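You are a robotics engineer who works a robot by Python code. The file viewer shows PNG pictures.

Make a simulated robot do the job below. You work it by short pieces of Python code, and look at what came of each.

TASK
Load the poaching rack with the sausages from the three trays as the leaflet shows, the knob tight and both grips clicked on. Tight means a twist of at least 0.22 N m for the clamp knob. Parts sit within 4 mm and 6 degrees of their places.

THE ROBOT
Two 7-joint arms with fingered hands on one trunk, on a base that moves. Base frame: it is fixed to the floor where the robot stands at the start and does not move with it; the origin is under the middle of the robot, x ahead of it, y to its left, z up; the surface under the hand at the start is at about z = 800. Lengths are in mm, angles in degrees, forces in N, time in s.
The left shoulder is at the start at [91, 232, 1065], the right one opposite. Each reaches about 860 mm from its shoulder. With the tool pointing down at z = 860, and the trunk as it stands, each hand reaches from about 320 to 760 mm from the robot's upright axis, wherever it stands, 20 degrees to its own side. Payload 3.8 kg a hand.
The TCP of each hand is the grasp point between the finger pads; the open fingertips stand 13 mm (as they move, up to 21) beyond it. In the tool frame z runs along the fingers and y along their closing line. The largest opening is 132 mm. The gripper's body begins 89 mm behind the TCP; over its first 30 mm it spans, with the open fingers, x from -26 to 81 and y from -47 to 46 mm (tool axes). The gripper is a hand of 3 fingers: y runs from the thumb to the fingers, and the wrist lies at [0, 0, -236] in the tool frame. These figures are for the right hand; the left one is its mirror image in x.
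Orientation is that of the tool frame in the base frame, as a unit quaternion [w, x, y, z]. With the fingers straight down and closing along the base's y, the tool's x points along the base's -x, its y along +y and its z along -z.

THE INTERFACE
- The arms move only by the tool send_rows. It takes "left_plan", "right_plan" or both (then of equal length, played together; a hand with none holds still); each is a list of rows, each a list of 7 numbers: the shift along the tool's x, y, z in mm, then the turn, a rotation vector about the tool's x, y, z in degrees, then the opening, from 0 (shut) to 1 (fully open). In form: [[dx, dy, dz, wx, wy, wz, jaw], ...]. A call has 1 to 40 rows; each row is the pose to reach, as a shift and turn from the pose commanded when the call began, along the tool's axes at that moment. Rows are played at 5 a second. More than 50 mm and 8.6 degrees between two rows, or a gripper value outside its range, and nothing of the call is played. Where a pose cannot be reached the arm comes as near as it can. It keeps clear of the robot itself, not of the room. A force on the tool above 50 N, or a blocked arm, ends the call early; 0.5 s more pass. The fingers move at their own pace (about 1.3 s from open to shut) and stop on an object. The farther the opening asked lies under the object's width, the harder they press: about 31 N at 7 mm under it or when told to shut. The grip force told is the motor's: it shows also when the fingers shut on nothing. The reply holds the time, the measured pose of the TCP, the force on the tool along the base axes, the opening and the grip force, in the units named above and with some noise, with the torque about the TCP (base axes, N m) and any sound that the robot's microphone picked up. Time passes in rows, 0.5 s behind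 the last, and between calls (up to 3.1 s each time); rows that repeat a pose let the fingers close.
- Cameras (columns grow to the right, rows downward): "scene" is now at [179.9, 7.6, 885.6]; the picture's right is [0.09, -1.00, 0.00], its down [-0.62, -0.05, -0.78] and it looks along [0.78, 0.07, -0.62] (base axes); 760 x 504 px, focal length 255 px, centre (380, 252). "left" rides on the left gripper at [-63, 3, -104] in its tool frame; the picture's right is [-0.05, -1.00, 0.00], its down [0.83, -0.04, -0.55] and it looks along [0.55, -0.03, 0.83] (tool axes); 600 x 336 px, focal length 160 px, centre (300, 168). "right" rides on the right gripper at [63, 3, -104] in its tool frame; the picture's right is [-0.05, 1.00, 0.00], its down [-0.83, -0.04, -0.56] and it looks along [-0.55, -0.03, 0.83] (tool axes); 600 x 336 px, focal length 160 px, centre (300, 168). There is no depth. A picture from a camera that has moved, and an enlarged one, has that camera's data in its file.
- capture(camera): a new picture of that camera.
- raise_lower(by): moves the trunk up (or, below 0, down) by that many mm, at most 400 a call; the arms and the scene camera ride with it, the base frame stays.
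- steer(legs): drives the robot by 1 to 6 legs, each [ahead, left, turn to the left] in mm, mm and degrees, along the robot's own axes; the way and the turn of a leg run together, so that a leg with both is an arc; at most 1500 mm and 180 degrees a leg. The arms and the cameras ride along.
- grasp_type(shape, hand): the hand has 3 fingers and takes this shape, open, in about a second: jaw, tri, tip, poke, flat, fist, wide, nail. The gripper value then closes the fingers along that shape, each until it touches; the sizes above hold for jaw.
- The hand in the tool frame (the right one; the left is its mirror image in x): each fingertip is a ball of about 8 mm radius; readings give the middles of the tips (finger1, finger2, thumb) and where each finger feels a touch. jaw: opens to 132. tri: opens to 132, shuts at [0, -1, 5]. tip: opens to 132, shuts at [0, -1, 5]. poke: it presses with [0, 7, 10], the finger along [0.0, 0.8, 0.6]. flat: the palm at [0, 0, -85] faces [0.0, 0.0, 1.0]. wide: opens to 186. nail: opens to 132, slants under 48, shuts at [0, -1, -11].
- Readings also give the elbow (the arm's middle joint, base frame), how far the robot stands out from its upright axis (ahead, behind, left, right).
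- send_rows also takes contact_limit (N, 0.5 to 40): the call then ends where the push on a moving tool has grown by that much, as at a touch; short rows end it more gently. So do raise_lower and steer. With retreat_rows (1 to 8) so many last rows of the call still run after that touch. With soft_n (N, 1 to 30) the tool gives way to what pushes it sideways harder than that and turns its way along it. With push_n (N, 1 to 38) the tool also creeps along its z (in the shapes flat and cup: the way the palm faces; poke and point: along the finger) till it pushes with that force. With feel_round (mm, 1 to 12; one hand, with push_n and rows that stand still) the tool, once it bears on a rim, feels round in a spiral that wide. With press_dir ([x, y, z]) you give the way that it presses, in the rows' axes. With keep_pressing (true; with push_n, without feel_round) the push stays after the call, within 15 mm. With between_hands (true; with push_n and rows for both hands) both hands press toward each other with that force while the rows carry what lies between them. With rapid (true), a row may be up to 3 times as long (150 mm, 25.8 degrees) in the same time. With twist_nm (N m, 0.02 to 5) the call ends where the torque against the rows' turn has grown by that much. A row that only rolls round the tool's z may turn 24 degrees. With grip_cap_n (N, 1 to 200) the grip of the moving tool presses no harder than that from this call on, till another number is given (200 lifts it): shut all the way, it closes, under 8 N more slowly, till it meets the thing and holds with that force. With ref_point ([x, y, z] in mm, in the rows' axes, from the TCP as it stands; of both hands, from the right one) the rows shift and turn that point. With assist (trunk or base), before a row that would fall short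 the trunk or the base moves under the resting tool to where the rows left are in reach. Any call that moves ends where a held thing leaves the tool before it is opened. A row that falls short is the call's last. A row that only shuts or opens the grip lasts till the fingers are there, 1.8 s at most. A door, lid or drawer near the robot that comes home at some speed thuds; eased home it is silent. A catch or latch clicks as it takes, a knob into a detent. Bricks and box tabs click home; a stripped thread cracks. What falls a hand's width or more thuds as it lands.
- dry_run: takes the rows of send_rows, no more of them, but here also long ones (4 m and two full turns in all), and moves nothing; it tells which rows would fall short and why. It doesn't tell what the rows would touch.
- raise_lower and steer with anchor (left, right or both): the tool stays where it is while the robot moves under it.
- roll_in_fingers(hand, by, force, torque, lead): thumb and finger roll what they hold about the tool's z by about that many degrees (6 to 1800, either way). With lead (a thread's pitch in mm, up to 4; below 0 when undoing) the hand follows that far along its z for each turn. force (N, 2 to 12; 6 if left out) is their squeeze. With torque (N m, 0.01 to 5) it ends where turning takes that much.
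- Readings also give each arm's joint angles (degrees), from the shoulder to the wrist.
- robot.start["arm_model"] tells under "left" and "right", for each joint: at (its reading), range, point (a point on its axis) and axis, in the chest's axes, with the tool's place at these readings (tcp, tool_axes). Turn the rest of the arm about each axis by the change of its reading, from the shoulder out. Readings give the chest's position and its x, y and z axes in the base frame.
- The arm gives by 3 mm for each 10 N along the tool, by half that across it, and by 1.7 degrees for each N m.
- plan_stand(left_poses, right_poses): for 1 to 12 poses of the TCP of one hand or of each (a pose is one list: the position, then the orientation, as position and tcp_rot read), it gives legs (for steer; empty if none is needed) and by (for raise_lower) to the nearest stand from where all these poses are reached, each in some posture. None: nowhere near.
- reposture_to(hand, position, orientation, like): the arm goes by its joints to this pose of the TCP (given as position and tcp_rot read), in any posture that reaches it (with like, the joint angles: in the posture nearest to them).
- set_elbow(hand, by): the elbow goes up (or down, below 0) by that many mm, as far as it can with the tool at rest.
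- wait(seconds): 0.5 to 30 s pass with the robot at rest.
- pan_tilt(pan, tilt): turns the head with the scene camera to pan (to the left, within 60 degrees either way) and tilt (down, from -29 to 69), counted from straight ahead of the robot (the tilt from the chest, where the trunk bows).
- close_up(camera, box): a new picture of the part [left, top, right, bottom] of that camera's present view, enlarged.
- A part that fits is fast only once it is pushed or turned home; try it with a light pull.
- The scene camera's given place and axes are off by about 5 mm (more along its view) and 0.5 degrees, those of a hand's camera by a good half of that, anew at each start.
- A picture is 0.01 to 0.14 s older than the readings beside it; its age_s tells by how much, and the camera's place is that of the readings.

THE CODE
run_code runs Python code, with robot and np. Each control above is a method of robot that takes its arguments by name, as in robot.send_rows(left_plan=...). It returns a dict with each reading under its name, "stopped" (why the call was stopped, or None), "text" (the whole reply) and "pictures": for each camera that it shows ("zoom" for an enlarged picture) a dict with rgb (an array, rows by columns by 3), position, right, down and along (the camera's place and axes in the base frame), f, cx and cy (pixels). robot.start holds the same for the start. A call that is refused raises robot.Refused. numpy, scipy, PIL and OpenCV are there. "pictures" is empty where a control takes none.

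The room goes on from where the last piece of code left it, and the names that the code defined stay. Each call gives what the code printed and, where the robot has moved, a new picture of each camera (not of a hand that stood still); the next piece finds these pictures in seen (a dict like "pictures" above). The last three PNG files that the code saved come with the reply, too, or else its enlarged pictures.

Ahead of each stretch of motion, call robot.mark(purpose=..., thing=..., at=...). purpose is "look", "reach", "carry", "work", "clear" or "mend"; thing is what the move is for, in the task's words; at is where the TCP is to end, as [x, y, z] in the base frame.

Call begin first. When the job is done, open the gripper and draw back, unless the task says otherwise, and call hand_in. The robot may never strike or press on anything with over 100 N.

Request:
begin()

```text
The code runs in /workdir/runs/start0.
clock: 0.0
left_position: [434.1, 238.0, 1123.2]
left_tcp_rot: [0.0, 0.0, 1.0, -0.001]
left_contact_force: [0.3, -0.2, -0.5]
left_moment: [0.02, -0.01, -0.03]
left_width: 131.9
left_gripper_force: 0.0
left_shape: jaw
left_fingertips: [[-12.2, 74.6, 4.6], [12.3, 74.0, 5.3], [0.1, -74.9, 4.3]]
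left_joint angles: [147.0, 80.1, -74.5, 98.0, -57.0, 115.2, -31.3]
left_elbow: [277.9, 449.6, 1218.1]
right_position: [439.1, -205.9, 1013.3]
right_tcp_rot: [0.001, 0.0, 1.0, 0.0]
right_contact_force: [1.6, -0.4, -0.1]
right_moment: [0.02, -0.02, 0.02]
right_width: 132.0
right_gripper_force: 0.1
right_shape: jaw
right_fingertips: [[12.8, 73.9, 4.9], [-12.3, 74.1, 5.3], [-0.1, -74.4, 3.9]]
right_joint angles: [112.5, 72.4, -44.0, 111.7, 110.4, -115.2, -18.1]
right_elbow: [328.5, -447.3, 1110.2]
trunk travel left (down, up): [-350.0, 132.0]
robot x, y, heading: [-0.1, 2.4, 0.3]
stands out: [521.0, 280.0, 517.0, 521.0]
chest position: [46.5, -1.4, 1050.1]
chest axes: [[0.874, 0.0, -0.4859], [0.0, 1.0, 0.0], [0.4859, 0.0, 0.874]]
head pan, tilt: [4.9, 38.3]
at 0 s; pictures: scene, right, left
```

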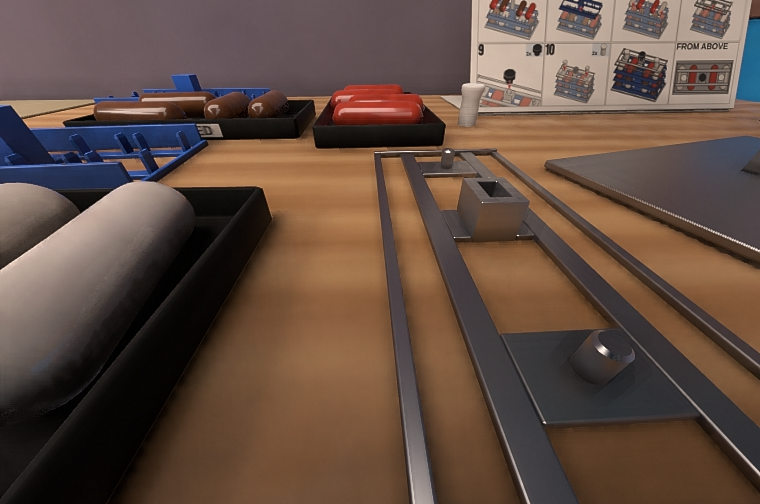

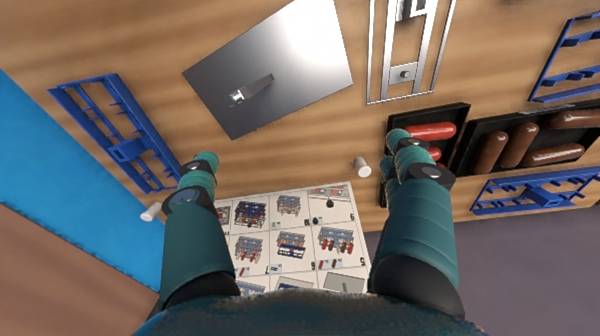

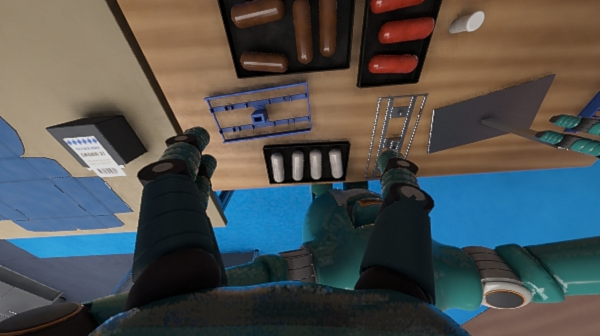

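```python
print(robot.start.keys())
print(robot.start['arm_model'])
for k,v in robot.start['pictures'].items():
    print(k,{a:b for a,b in v.items() if a!='rgb'})
r=robot.close_up(camera='scene',box=[460,0,760,120])
r=robot.close_up(camera='right',box=[200,170,380,300])
```

```text
dict_keys(['stopped', 'text', 'clock', 'left_position', 'left_tcp_rot', 'left_contact_force', 'left_moment', 'left_width', 'left_gripper_force', 'left_shape', 'left_fingertips', 'left_joint angles', 'left_elbow', 'right_position', 'right_tcp_rot', 'right_contact_force', 'right_moment', 'right_width', 'right_gripper_force', 'right_shape', 'right_fingertips', 'right_joint angles', 'right_elbow', 'trunk travel left (down, up)', 'robot x, y, heading', 'stands out', 'chest position', 'chest axes', 'head pan, tilt', 'pictures', 'arm_model'])
{'left': {'at': [147.04, 80.07, -74.51, 98.03, -56.97, 115.16, -31.34], 'range': [[-66.0, 170.0], [-23.0, 147.0], [-147.0, 147.0], [2.0, 144.0], [-164.0, 164.0], [-115.0, 115.0], [-172.0, 172.0]], 'point': [[20.0, 173.9, 0.0], [31.1, 231.8, 35.8], [55.1, 303.1, 96.6], [118.2, 449.6, 259.0], [146.1, 394.9, 337.6], [187.7, 238.7, 459.5], [214.4, 238.7, 411.4]], 'axis': [[0.0, -0.9553, -0.2955], [-0.839, -0.1608, 0.5198], [-0.248, -0.7373, -0.6284], [0.9379, -0.0203, -0.3464], [-0.2056, 0.7716, -0.6019], [0.7455, 0.522, 0.4144], [-0.4864, 0.001, 0.8737]], 'slides': [False, False, False, False, False, False, False], 'tcp': [302.6, 238.5, 252.9], 'tool_axes': [[-0.8737, -0.0022, -0.4864], [-0.0014, 1.0, -0.0019], [0.4864, -0.001, -0.8737]]}, 'right': {'at': [112.47, 72.39, -43.95, 111.71, 110.43, -115.16, -18.12], 'range': [[-66.0, 170.0], [-23.0, 147.0], [-147.0, 147.0], [2.0, 144.0], [-164.0, 164.0], [-115.0, 115.0], [-172.0, 172.0]], 'point': [[20.0, -173.9, 0.0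], [38.9, -234.6, 26.9], [89.9, -304.2, 70.6], [216.3, -447.8, 193.8], [237.2, -378.7, 262.6], [245.0, -204.6, 365.4], [271.9, -204.6, 317.4]], 'axis': [[0.0, -0.9553, 0.2955], [0.3822, -0.2731, -0.8828], [0.5273, -0.7201, 0.4511], [-0.8116, -0.2697, 0.5183], [0.0386, 0.8604, 0.5082], [0.8296, -0.3111, 0.4636], [0.4877, -0.0005, -0.873]], 'slides': [False, False, False, False, False, False, False], 'tcp': [360.3, -204.7, 159.1], 'tool_axes': [[-0.873, 0.0001, -0.4877], [0.0003, 1.0, -0.0004], [0.4877, -0.0005, -0.873]]}}
scene {'position': array([179.9,   7.6, 885.6]), 'right': array([ 0.086 , -0.9963,  0.    ]), 'down': array([-0.6177, -0.0533, -0.7846]), 'along': array([ 0.7817,  0.0675, -0.62  ]), 'f': 254.7, 'cx': 380.0, 'cy': 252.0, 'age_s': 0.042}
right {'position': array([ 375.7, -200.9, 1118. ]), 'right': array([ 0.0511,  0.9986, -0.0017]), 'down': array([ 0.8304, -0.0416,  0.5557]), 'along': array([ 0.5549, -0.0298, -0.8314]), 'f': 159.6, 'cx': 300.0, 'cy': 168.0, 'age_s': 0.029}
left {'position': array([ 496.9,  241.2, 1226.5]), 'right': array([ 0.0557, -0.9984,  0.0023]), 'down': array([-0.8306, -0.0451,  0.555 ]), 'along': array([-0.5541, -0.0329, -0.8318]), 'f': 159.6, 'cx': 300.0, 'cy': 168.0, 'age_s': 0.032}
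at 0 s; pictures: 002_zoom.png, 003_zoom.png
```

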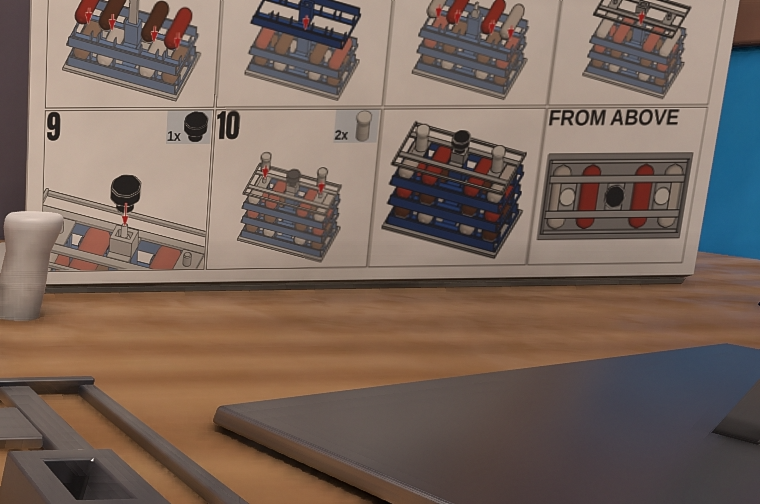

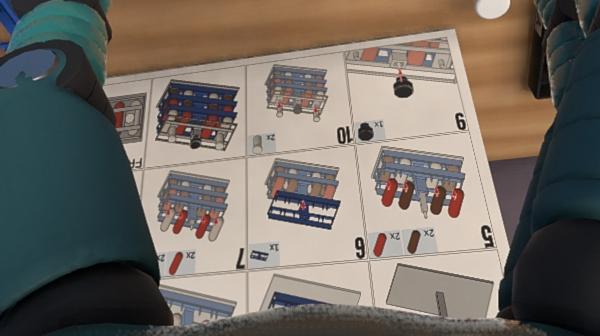

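```python
robot.mark(purpose="look", thing="leaflet", at=[439,-206,1013])
r=robot.pan_tilt(pan=-22,tilt=0)
print(r['text'])
print({a:b for a,b in r['pictures']['scene'].items() if a!='rgb'})
```

```text
clock: 1.4
left_position: [434.2, 238.0, 1123.2]
left_tcp_rot: [0.0, 0.0, 1.0, -0.001]
left_contact_force: [-0.3, 0.6, 0.8]
left_moment: [-0.02, 0.01, -0.03]
left_width: 131.9
left_gripper_force: 0.1
left_shape: jaw
left_fingertips: [[-12.2, 74.6, 4.6], [12.3, 74.0, 5.3], [0.1, -74.9, 4.3]]
left_joint angles: [147.0, 80.1, -74.5, 98.0, -57.0, 115.2, -31.3]
left_elbow: [277.9, 449.6, 1218.1]
right_position: [439.1, -205.9, 1013.3]
right_tcp_rot: [0.001, 0.0, 1.0, 0.0]
right_contact_force: [0.5, 0.3, -0.3]
right_moment: [0.01, -0.02, 0.0]
right_width: 132.0
right_gripper_force: 0.0
right_shape: jaw
right_fingertips: [[12.8, 73.9, 4.9], [-12.3, 74.1, 5.3], [-0.1, -74.4, 3.9]]
right_joint angles: [112.5, 72.4, -44.0, 111.7, 110.4, -115.2, -18.1]
right_elbow: [328.5, -447.3, 1110.2]
trunk travel left (down, up): [-350.0, 132.0]
robot x, y, heading: [-0.1, 2.4, 0.3]
stands out: [521.0, 280.0, 517.0, 521.0]
chest position: [46.5, -1.4, 1050.1]
chest axes: [[0.874, 0.0, -0.4859], [0.0, 1.0, 0.0], [0.4859, 0.0, 0.874]]
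head pan, tilt: [-21.9, 0.0]
Traceback (most recent call last):
  File "code2", line 4, in <module>
    print({a:b for a,b in r['pictures']['scene'].items() if a!='rgb'})
                          ~~~~~~~~~~~~~^^^^^^^^^
KeyError: 'scene'
at 1 s; pictures: scene
```

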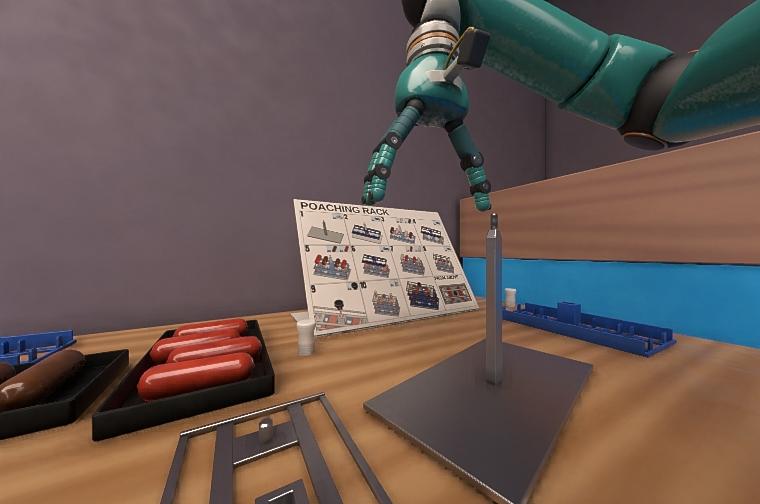

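```python
print({a:b for a,b in seen['scene'].items() if a!='rgb'})
S1=seen['scene']
r=robot.close_up(camera='scene',box=[290,195,400,268])
r=robot.close_up(camera='scene',box=[370,200,480,273])
r=robot.close_up(camera='scene',box=[295,240,405,313])
```

```text
{'position': array([178.1, -34.9, 949. ]), 'right': array([-0.3729, -0.9279,  0.    ]), 'down': array([-1.e-04,  1.e-04, -1.e+00]), 'along': array([ 9.279e-01, -3.729e-01, -1.000e-04]), 'f': 254.7, 'cx': 380.0, 'cy': 252.0, 'age_s': 0.033}
at 1 s; pictures: 006_zoom.png, 007_zoom.png, 008_zoom.png
```

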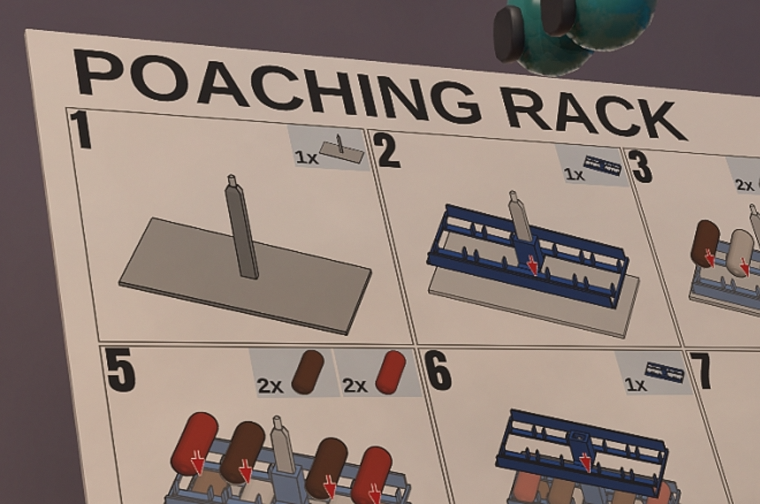

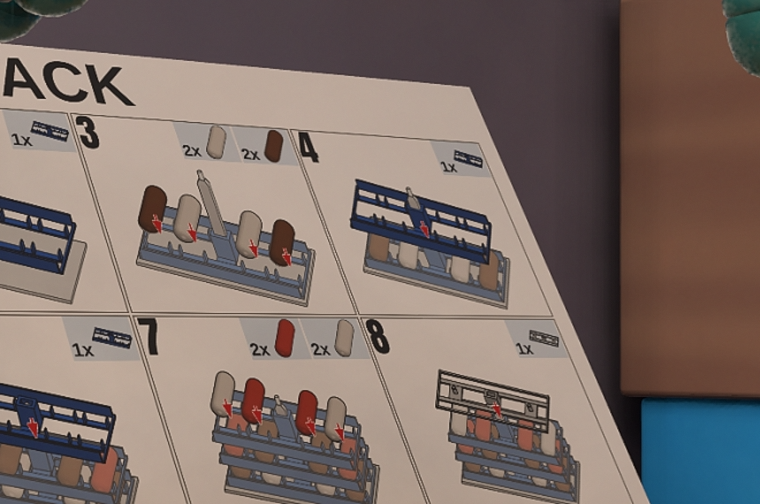

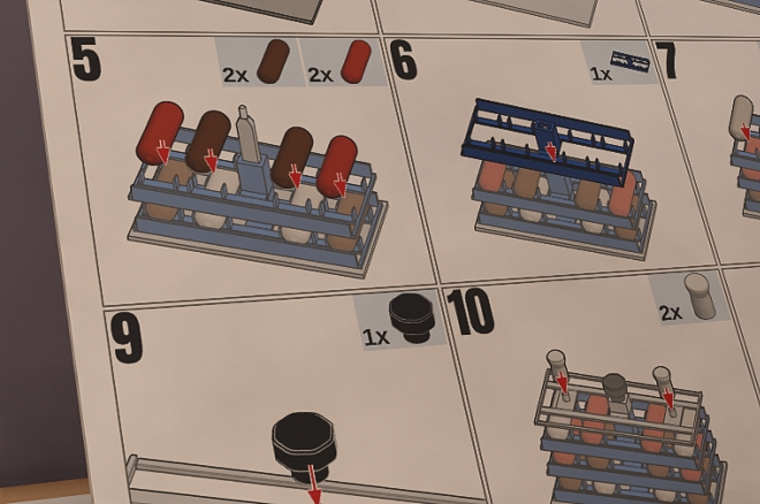

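```python
r=robot.close_up(camera='scene',box=[370,245,480,318])
r=robot.close_up(camera='scene',box=[450,195,680,350])
r=robot.close_up(camera='scene',box=[160,370,400,504])
```

```text
at 1 s; pictures: 009_zoom.png, 010_zoom.png, 011_zoom.png
```

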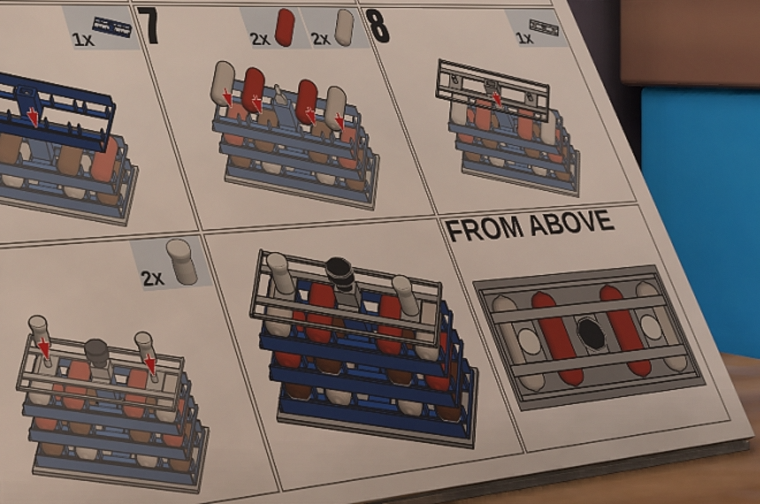

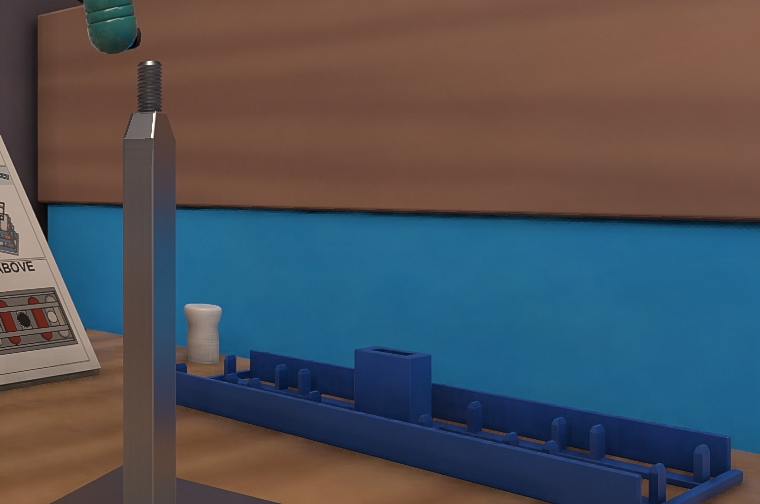

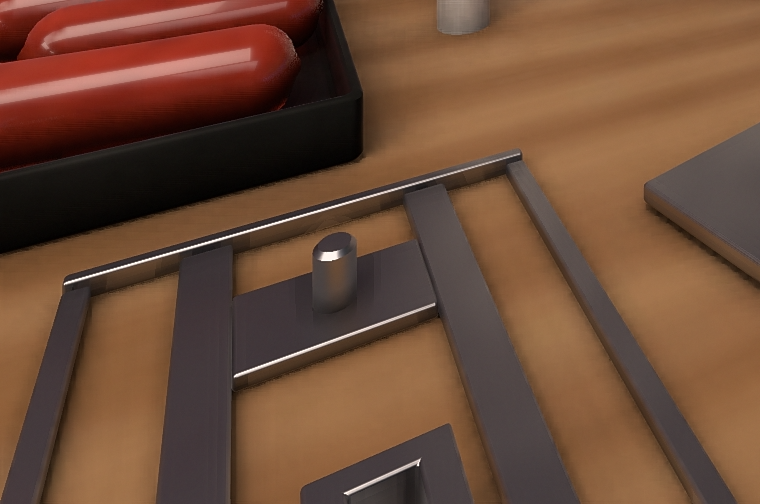

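```python
r=robot.close_up(camera='left',box=[190,60,450,206])
r=robot.close_up(camera='right',box=[20,50,260,240])
r=robot.close_up(camera='right',box=[340,0,600,230])
```

```text
at 1 s; pictures: 012_zoom.png, 013_zoom.png, 014_zoom.png
```

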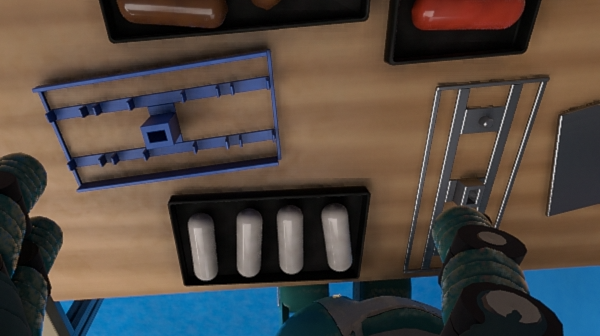

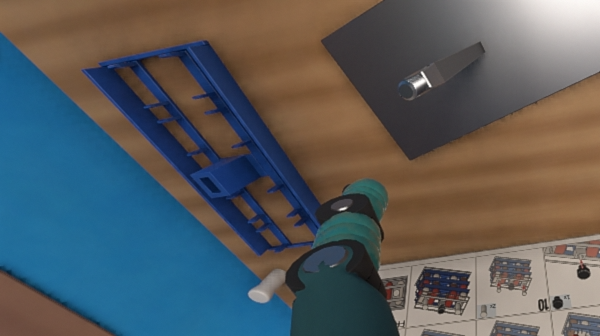

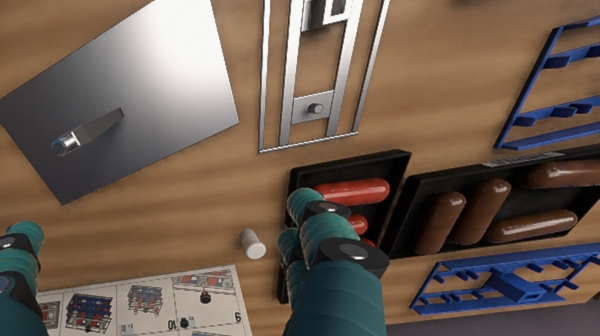

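```python
import cv2, json
from PIL import Image, ImageDraw
from scipy.spatial.transform import Rotation as Rot
np.set_printoptions(precision=2,suppress=True,linewidth=160)
def ray(c,u,v):
    d=np.array(c['along'])+np.array(c['right'])*(u-c['cx'])/c['f']+np.array(c['down'])*(v-c['cy'])/c['f']
    return d/np.linalg.norm(d)
def bp(c,u,v,z):
    d=ray(c,u,v);p=np.array(c['position']);return p+d*(z-p[2])/d[2]
def proj(c,P):
    P=np.array(P,float);q=P-np.array(c['position'])
    w=q@np.array(c['along'])
    return np.stack([c['cx']+c['f']*(q@np.array(c['right']))/w,c['cy']+c['f']*(q@np.array(c['down']))/w],-1)
def tri(obs):
    A=np.zeros((3,3));b=np.zeros(3)
    for c,u,v in obs:
        d=ray(c,u,v);M=np.eye(3)-np.outer(d,d);A+=M;b+=M@np.array(c['position'])
    P=np.linalg.solve(A,b)
    return P,[round(float(np.linalg.norm(np.cross(P-np.array(c['position']),ray(c,u,v)))),2) for c,u,v in obs]
def top(c,z,x0,x1,y0,y1,s=1.0,grid=50,name=None):
    # image up = +x, image right = -y
    H=int((x1-x0)*s);W=int((y1-y0)*s)
    X=x1-(np.arange(H)+.5)/s;Y=y1-(np.arange(W)+.5)/s
    XX,YY=np.meshgrid(X,Y,indexing='ij')
    P=np.stack([XX,YY,np.full_like(XX,z)],-1)
    uv=proj(c,P);w=(P-np.array(c['position']))@np.array(c['along'])
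    uv[w<=0]=-10
    im=cv2.remap(np.ascontiguousarray(c['rgb']),(uv[...,0]-.5).astype(np.float32),(uv[...,1]-.5).astype(np.float32),cv2.INTER_CUBIC)
    im=Image.fromarray(im);d=ImageDraw.Draw(im,'RGBA')
    if grid:
        for x in np.arange(np.ceil(x0/grid)*grid,x1,grid):
            d.line([(0,(x1-x)*s),(W,(x1-x)*s)],fill=(255,255,0,70));d.text((2,(x1-x)*s),str(int(x)),fill=(255,255,0,255))
        for y in np.arange(np.ceil(y0/grid)*grid,y1,grid):
            d.line([((y1-y)*s,0),((y1-y)*s,H)],fill=(255,255,0,70));d.text(((y1-y)*s+2,2),str(int(y)),fill=(255,255,0,255))
    if name: im.save(name)
    return im
P0=robot.start['pictures']
L0=robot.capture(camera='left')['pictures']['left'];R0=robot.capture(camera='right')['pictures']['right']
top(L0,800,50,750,-600,650,1.0,name='tl.png');top(R0,800,150,850,-650,600,1.0,name='tr.png')
```

```text
at 1 s; pictures: tl.png, tr.png
```

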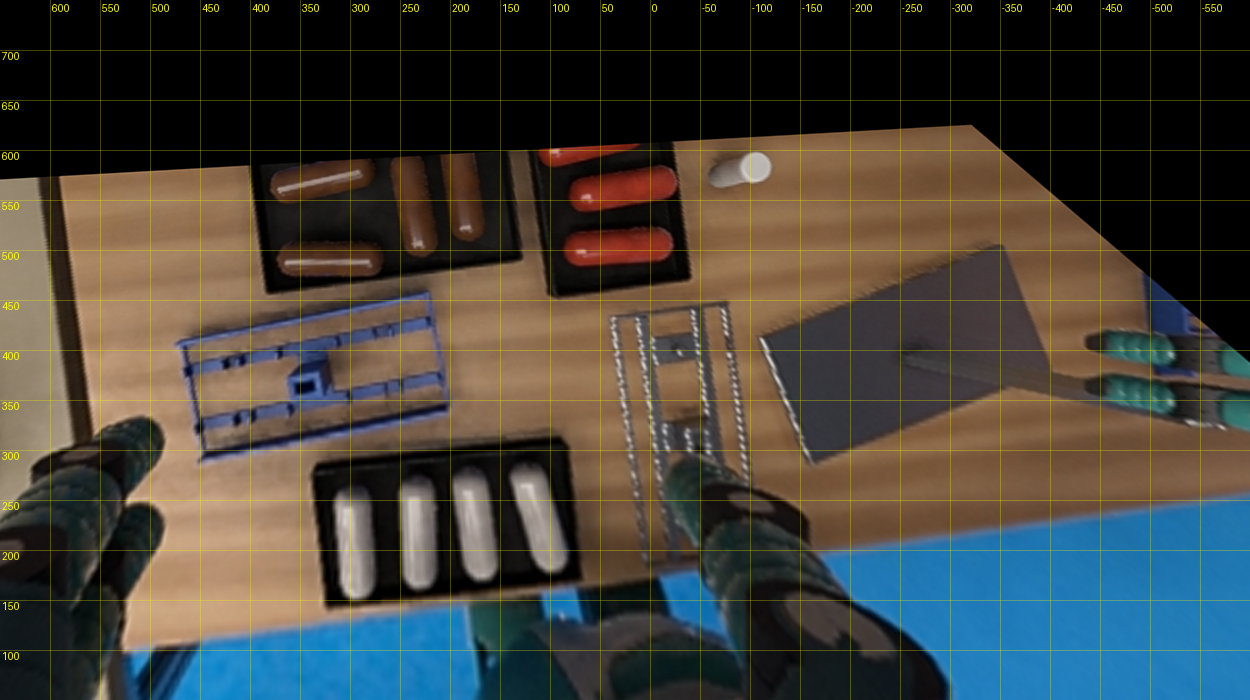

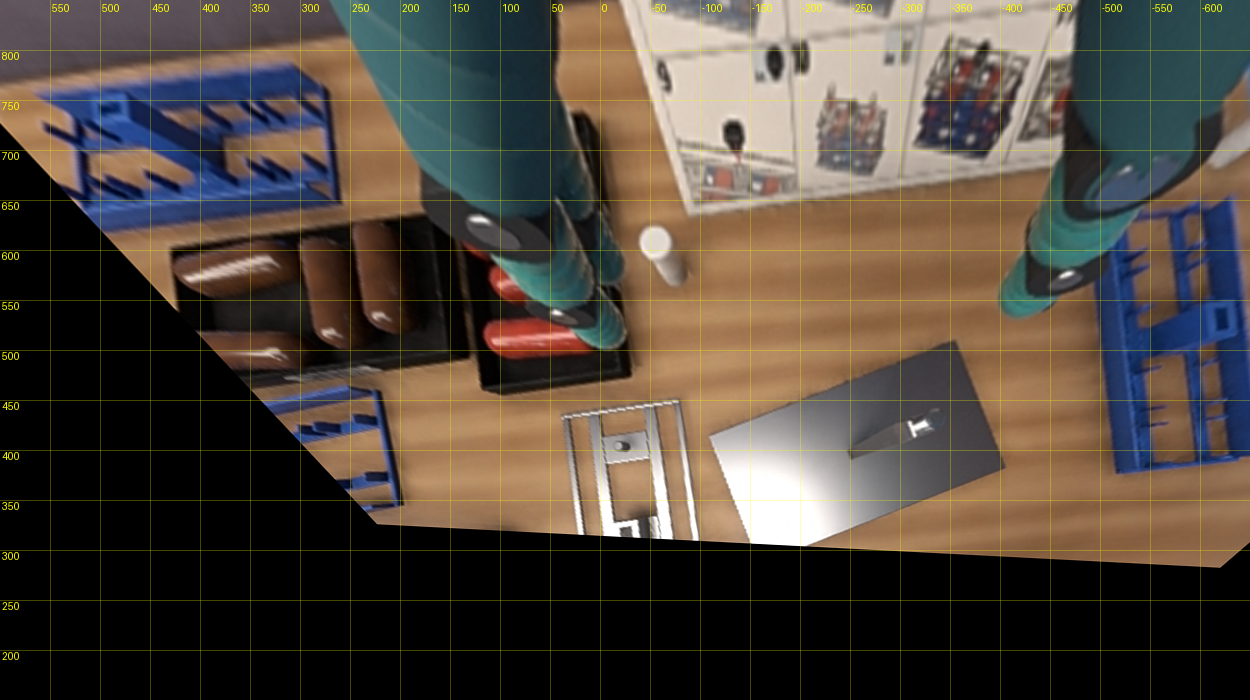

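```python
robot.mark(purpose="look", thing="parts on the table", at=[439,-206,1140])
r=robot.raise_lower(by=125)
print(r['text'])
r=robot.pan_tilt(pan=35,tilt=35)
S2=robot.capture(camera='scene')['pictures']['scene']
print({a:b for a,b in S2.items() if a!='rgb'})
```

```text
clock: 3.5
left_position: [437.3, 240.2, 1244.2]
left_tcp_rot: [-0.002, -0.001, 1.0, 0.0]
left_contact_force: [-0.5, 0.0, 0.5]
left_moment: [0.0, 0.02, 0.02]
left_width: 131.9
left_gripper_force: 0.1
left_shape: jaw
left_fingertips: [[-12.2, 74.6, 4.6], [12.3, 74.0, 5.3], [0.1, -74.9, 4.3]]
left_joint angles: [117.3, 68.8, -67.5, 86.2, -64.8, 114.9, -39.3]
left_elbow: [246.4, 427.7, 1344.4]
right_position: [440.0, -203.7, 1135.6]
right_tcp_rot: [-0.003, 0.0, 1.0, 0.001]
right_contact_force: [0.7, 0.6, -0.1]
right_moment: [0.01, -0.01, 0.02]
right_width: 132.0
right_gripper_force: 0.1
right_shape: jaw
right_fingertips: [[12.8, 73.9, 4.9], [-12.3, 74.1, 5.3], [-0.1, -74.4, 3.9]]
right_joint angles: [91.8, 61.0, -46.1, 99.1, 101.7, -115.0, -28.0]
right_elbow: [288.2, -425.6, 1240.5]
trunk travel left (down, up): [-475.0, 7.0]
robot x, y, heading: [-0.0, 2.4, 0.3]
stands out: [524.0, 280.0, 494.0, 502.0]
chest position: [-9.3, 0.5, 1178.6]
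chest axes: [[0.988, 0.0, -0.1546], [0.0, 1.0, 0.0], [0.1546, 0.0, 0.988]]
head pan, tilt: [-21.9, 0.0]
{'position': array([ 182.7,   52.1, 1049.9]), 'right': array([ 0.57, -0.82,  0.  ]), 'down': array([-0.47, -0.33, -0.82]), 'along': array([ 0.67,  0.47, -0.57]), 'f': 254.7, 'cx': 380.0, 'cy': 252.0, 'age_s': 0.048}
at 5 s; pictures: scene, right, left
```

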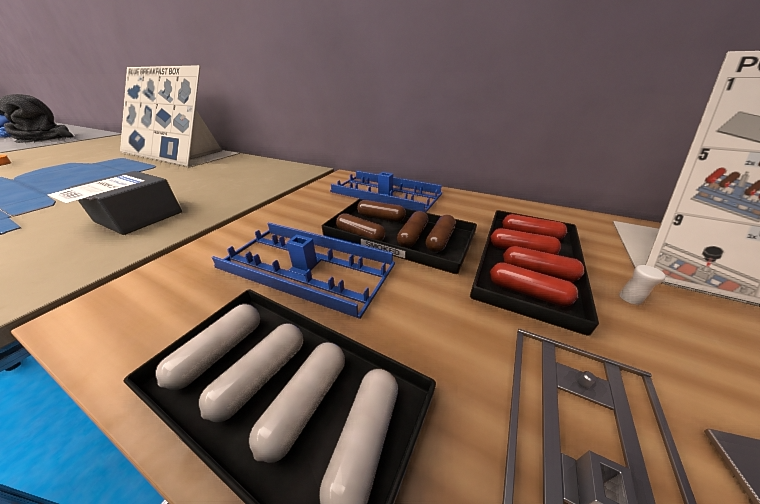

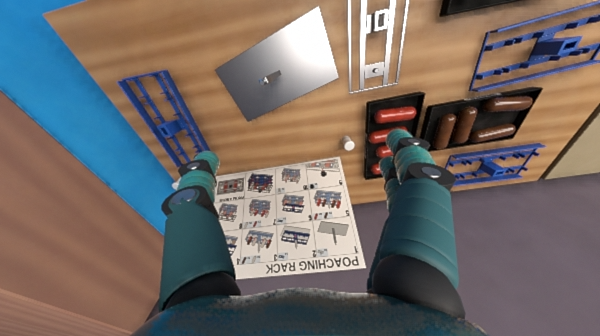

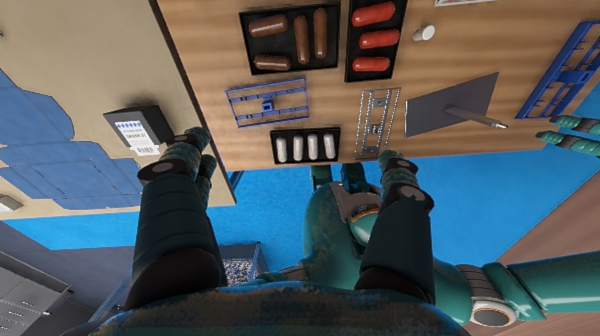

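```python
L1=seen['left'];R1=seen['right']
Z2a=robot.close_up(camera='scene',box=[200,200,410,339])['pictures']['zoom']
Z2b=robot.close_up(camera='scene',box=[310,160,490,280])['pictures']['zoom']
Z2c=robot.close_up(camera='scene',box=[455,195,675,340])['pictures']['zoom']
Z2d=robot.close_up(camera='scene',box=[115,280,450,504])['pictures']['zoom']
r=robot.pan_tilt(pan=-38,tilt=38)
S3=robot.capture(camera='scene')['pictures']['scene']
for n,z in zip('abc',[Z2a,Z2b,Z2c]): Image.fromarray(z['rgb']).save(n+'.png')
print({a:b for a,b in Z2a.items() if a!='rgb'})
```

```text
{'position': array([ 182.7,   52.1, 1049.9]), 'right': array([ 0.57, -0.82,  0.  ]), 'down': array([-0.47, -0.33, -0.82]), 'along': array([ 0.67,  0.47, -0.57]), 'f': 921.7, 'cx': 651.4, 'cy': 188.7, 'age_s': 0.048}
at 7 s; pictures: scene, a.png, b.png, c.png
```

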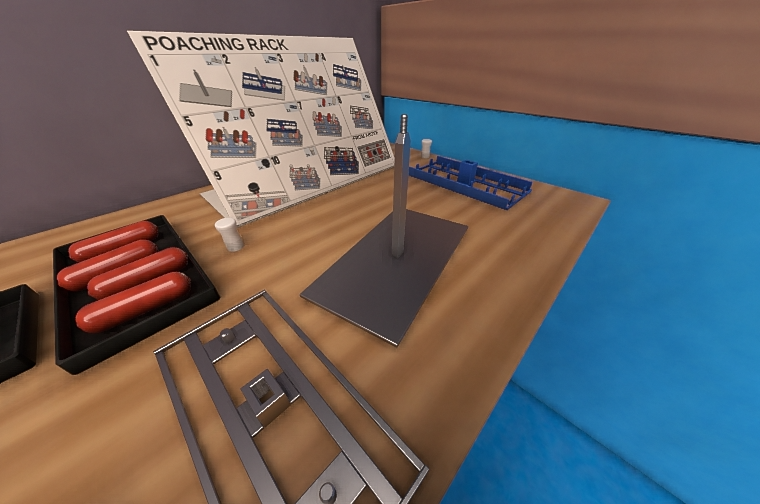

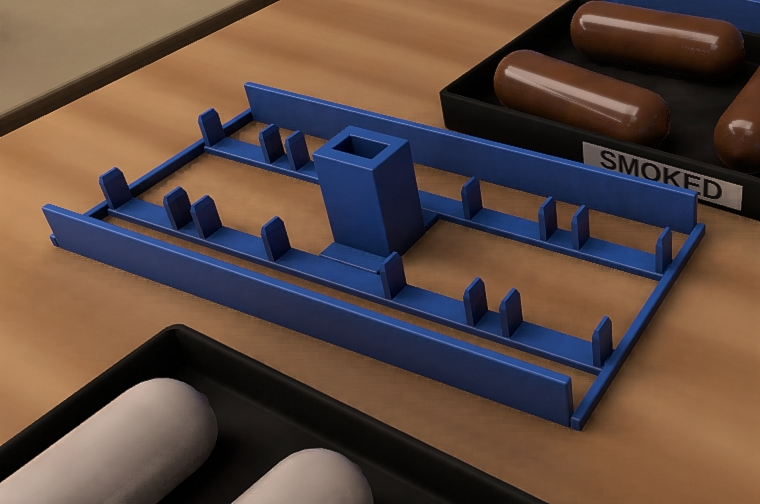

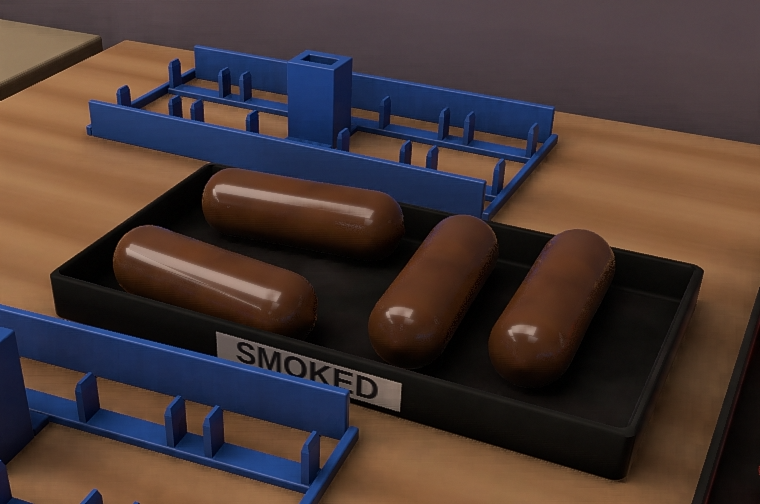

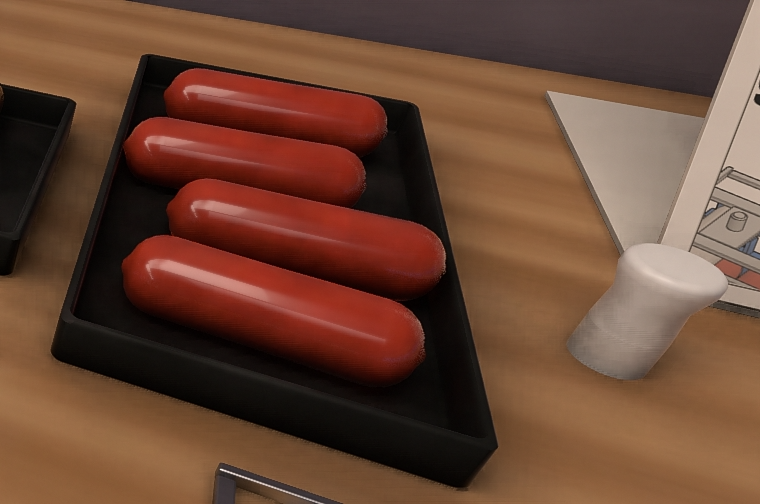

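```python
Z3a=robot.close_up(camera='scene',box=[380,110,550,222])['pictures']['zoom']
Zr1=robot.close_up(camera='right',box=[40,0,340,230])['pictures']['zoom']
Zl1=robot.close_up(camera='left',box=[400,0,600,170])['pictures']['zoom']
```

```text
at 7 s; pictures: 028_zoom.png, 029_zoom.png, 030_zoom.png
```

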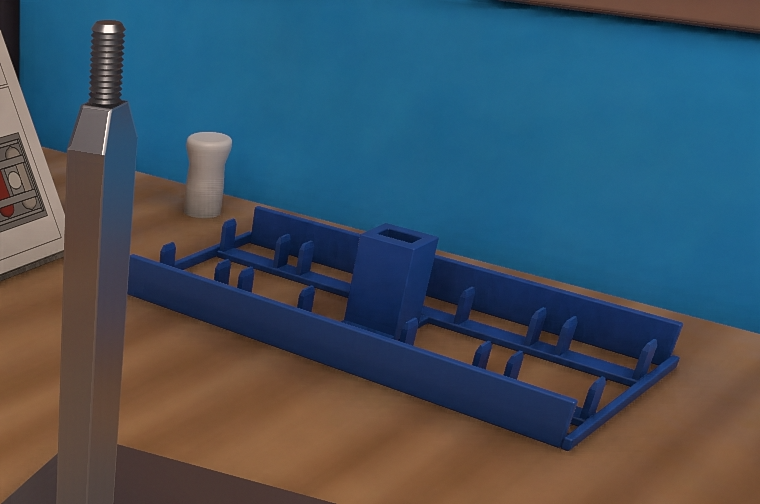

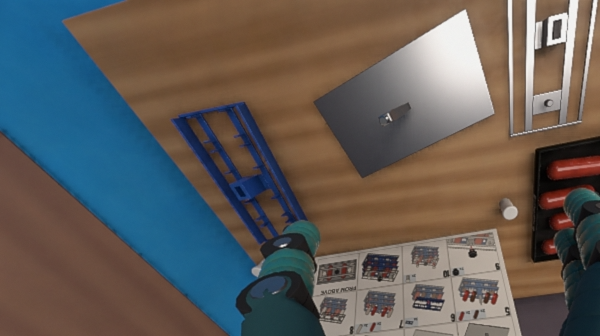

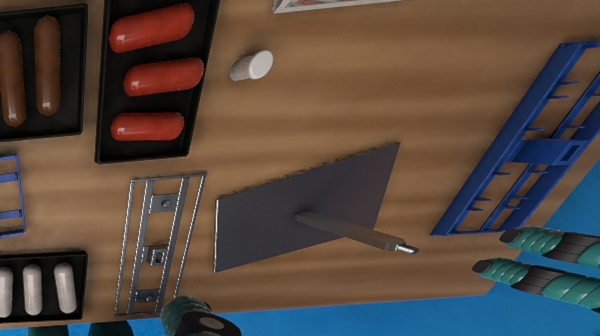

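```python
top(R1,800,100,1000,-850,650,0.85,name='tr.png');top(L1,800,0,900,-850,1000,0.7,name='tl.png');top(S3,800,100,1000,-850,650,0.85,name='ts.png')
```

```text
at 7 s; pictures: tr.png, tl.png, ts.png
```

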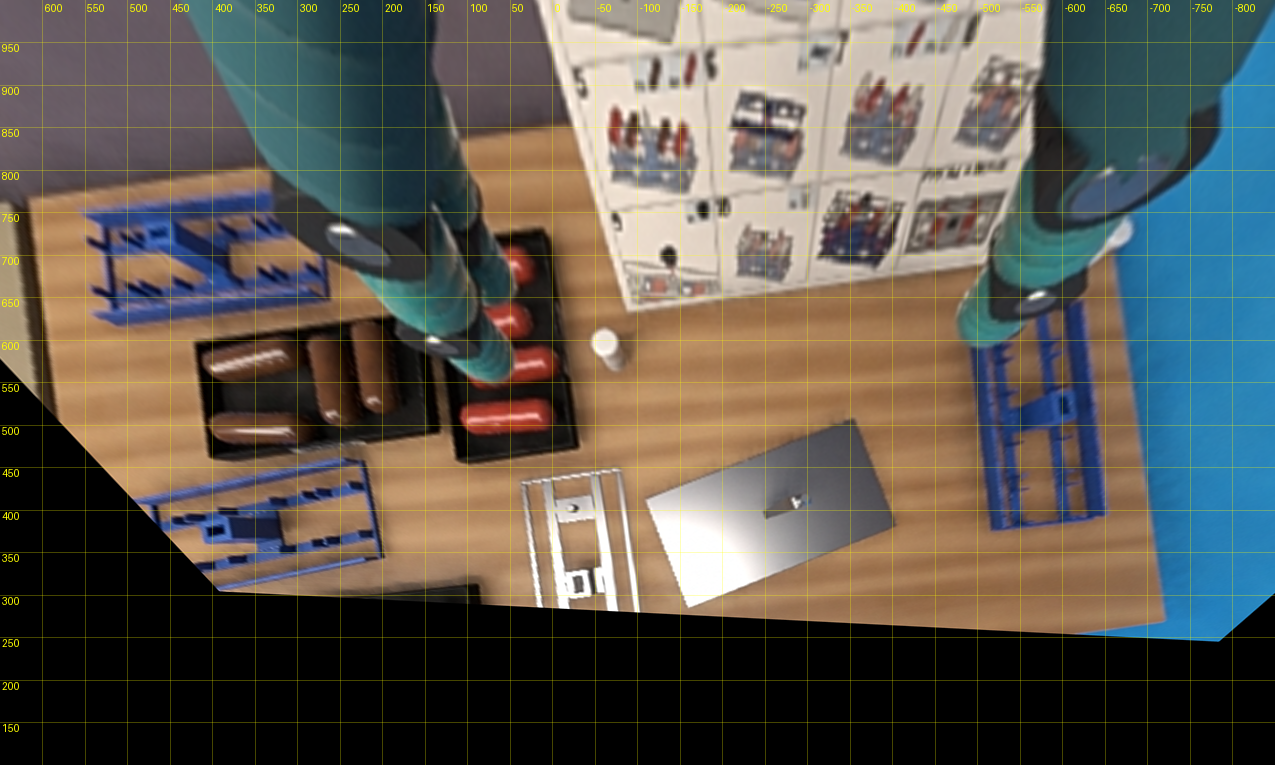

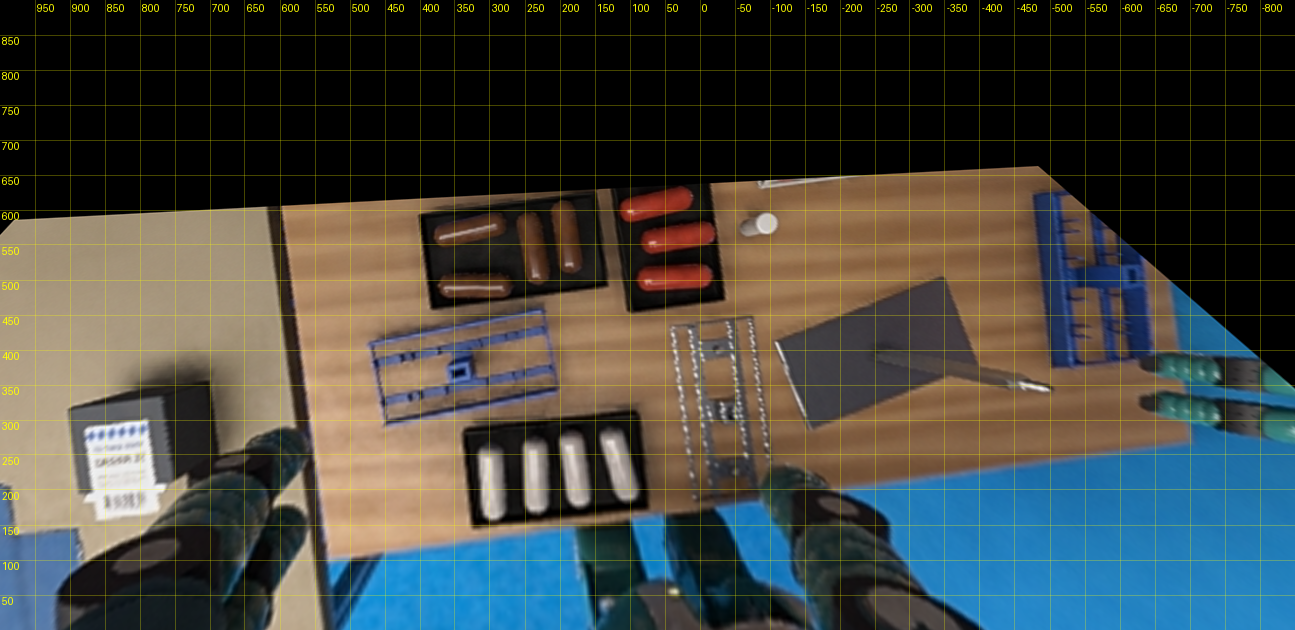

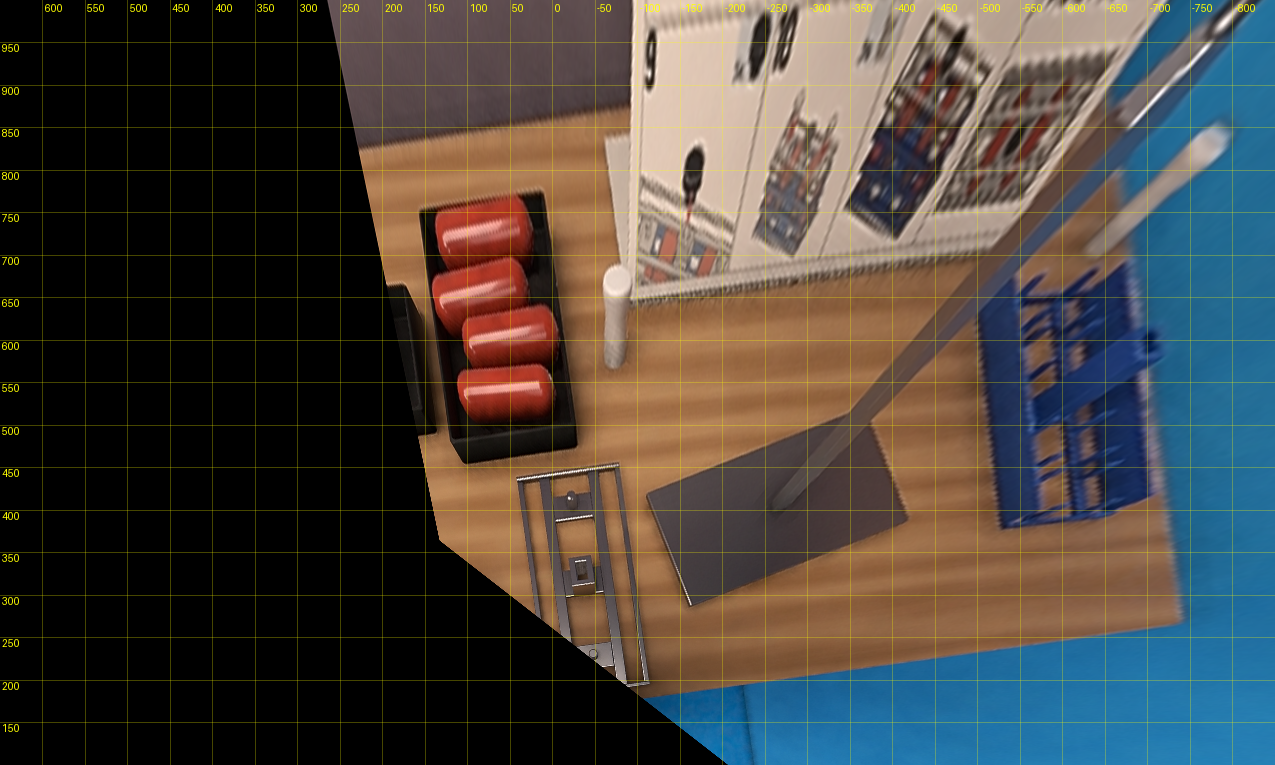

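```python
def zoom(cam,box):
    return robot.close_up(camera=cam,box=[float(b) for b in box])['pictures']['zoom']
Z3b=zoom('scene',[285,200,505,346])
Z3c=zoom('scene',[340,105,467,189])
Z3d=zoom('scene',[140,280,478,504])
```

```text
at 7 s; pictures: 031_zoom.png, 032_zoom.png, 033_zoom.png
```

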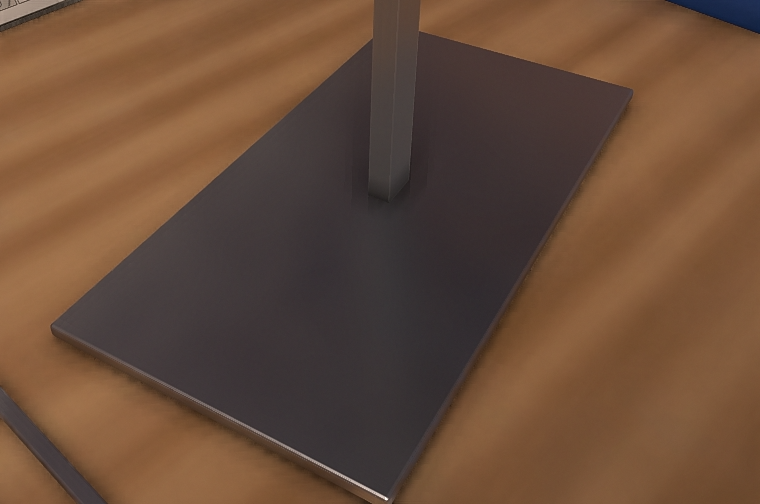

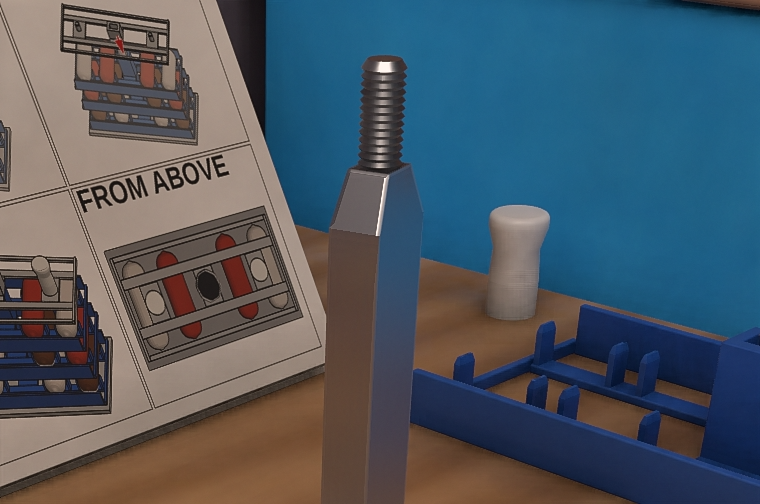

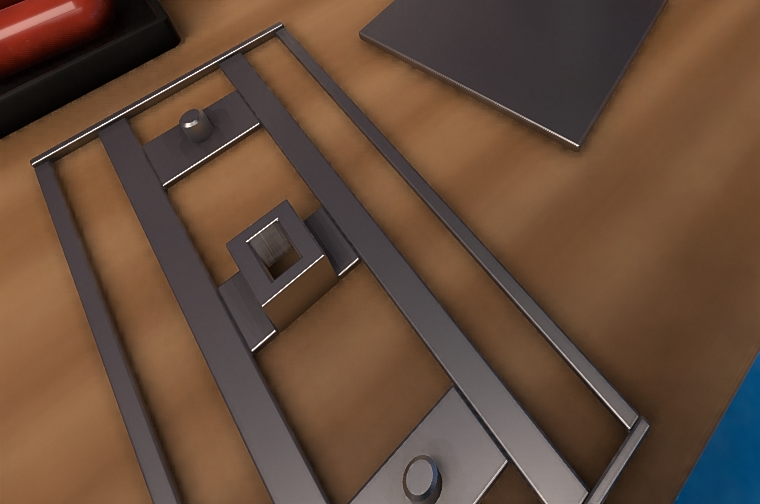

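```python
Zr2=zoom('right',[170,0,410,134])
Zr3=zoom('right',[90,60,270,161])
Zl2=zoom('left',[340,55,540,167])
```

```text
at 7 s; pictures: 034_zoom.png, 035_zoom.png, 036_zoom.png
```

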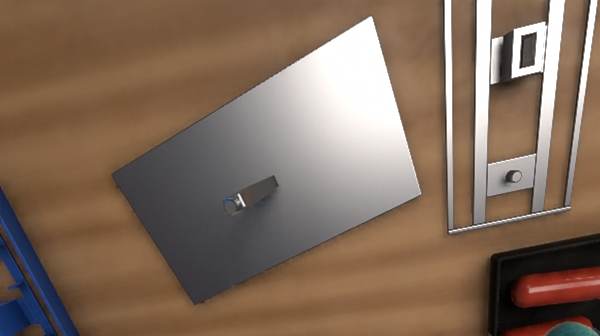

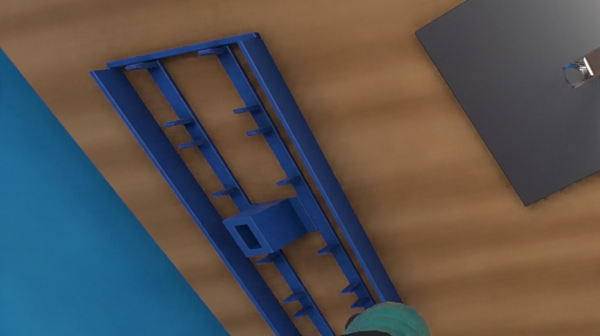

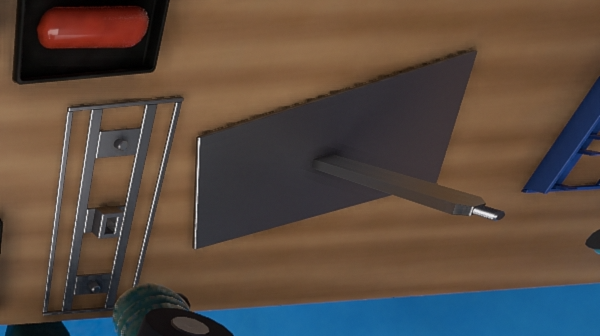

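```python
pts={
'A':[(Z3b,388,499),(Zr2,372,16),(Zl2,196,248)],
'B':[(Z3b,51,326),(Zr2,421,194),(Zl2,199,138)],
'C':[(Z3b,632,90),(Zr2,112,175)],
'D':[(Zr2,195,303),(Zl2,476,50)],
'stud':[(Z3c,385,60),(Zr2,230,205),(Zl2,500,215)],
'fFL':[(Z3d,31,161),(Zr2,571,207),(Zl2,69,107)],
'fFR':[(Z3d,281,24),(Zr2,448,232),(Zl2,183,98)],
'pin1':[(Z3d,191,117),(Zr2,515,177),(Zl2,123,145)],
}
for k,o in pts.items():
    print(k,*tri(o),[bp(c,u,v,805).round(1) for c,u,v in o])
```

```text
A [ 286.57 -160.17  800.84] [2.75, 0.94, 2.48] [array([ 285.9, -161.2,  805. ]), array([ 286.5, -160.2,  805. ]), array([ 289. , -154.1,  805. ])]
B [ 412.57 -109.28  803.53] [2.55, 1.96, 2.91] [array([ 414.6, -110. ,  805. ]), array([ 411.6, -111.4,  805. ]), array([ 412.1, -105.1,  805. ])]
C [ 380.02 -400.34  811.18] [1.75, 1.75] [array([ 384.4, -411.3,  805. ]), array([ 381.4, -401.9,  805. ])]
D [ 506.83 -355.5   793.11] [1.36, 1.36] [array([ 504.6, -352.1,  805. ]), array([ 505.5, -341.8,  805. ])]
stud [ 396.45 -254.28  989.91] [4.98, 2.1, 6.32] [array([ 1213.1, -1011.3,   805. ]), array([ 411.6, -296. ,  805. ]), array([ 347.9, -491.8,  805. ])]
fFL [433.07  39.86 801.63] [2.35, 3.24, 1.47] [array([432.6,  40.1, 805. ]), array([430.1,  35.5, 805. ]), array([434.6,  42.2, 805. ])]
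fFR [448.87 -77.9  800.7 ] [2.81, 2.82, 2.57] [array([448.3, -77.7, 805. ]), array([446.5, -81.5, 805. ]), array([449. , -72.5, 805. ])]
pin1 [402.68 -24.55 812.29] [2.47, 2.73, 1.92] [array([413.1, -22.7, 805. ]), array([402.1, -24.3, 805. ]), array([400.9, -26.1, 805. ])]
at 7 s; pictures: none, as the robot has not moved
```

```python
S0=P0['scene']
def crop(c,u,v,h=12,k=10):
    im=c['rgb'];M=np.array([[k,0,-(u-h-.5)*k-.5],[0,k,-(v-h-.5)*k-.5]],float)
    return cv2.warpAffine(im,M,(2*h*k,2*h*k),flags=cv2.INTER_CUBIC)
def sheet(items,name,h=10,k=9,cols=6,gain=1.0):
    n=len(items);rows=(n+cols-1)//cols;w=2*h*k
    im=Image.new('RGB',(cols*(w+4),rows*(w+4)))
    for i,(lab,c,u,v) in enumerate(items):
        t=Image.fromarray(np.clip(crop(c,u,v,h,k)*gain,0,255).astype(np.uint8));d=ImageDraw.Draw(t)
        m=w//2
        for s in (-1,1):
            d.line([(m+s*6,m),(m+s*16,m)],fill=(0,255,0));d.line([(m,m+s*6),(m,m+s*16)],fill=(0,255,0))
        d.text((2,2),f"{lab} {u:.1f},{v:.1f}",fill=(255,255,0))
        im.paste(t,((i%cols)*(w+4),(i//cols)*(w+4)))
    im.save(name)
items=[('S0 B',S0,544.5,160),('S0 fFL',S0,374.5,152),('S0 fFR',S0,496,150),('S0 pin',S0,447.5,150),
('S1 A',S1,522,504),('S1 B',S1,363.5,404),('S1 C',S1,593,364),('S1 stud',S1,495,213.5),('S1 fFL',S1,180,433),('S1 fFR',S1,324.5,394),('S1 pin',S1,266,420),
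('S2 B',S2,705,430),('S2 fFL',S2,517.5,328),('S2 fFR',S2,651,373),('S2 pin',S2,588,375),
('R0 B',R0,353,85),('R0 C',R0,182,72),('R0 D',R0,232,140),('R0 stud',R0,233,99),('R0 fFL',R0,434.5,91),('R0 fFR',R0,366.5,104),('R0 pin',R0,405,74),
('L0 A',L0,428,153),('L0 B',L0,433,109),('L0 D',L0,555,74),('L0 fFL',L0,379,97),('L0 fFR',L0,427.5,93),('L0 pin',L0,401,113)]
sheet(items,'sh.png',cols=7,gain=1.3)
```

```text
at 7 s; pictures: sh.png
```

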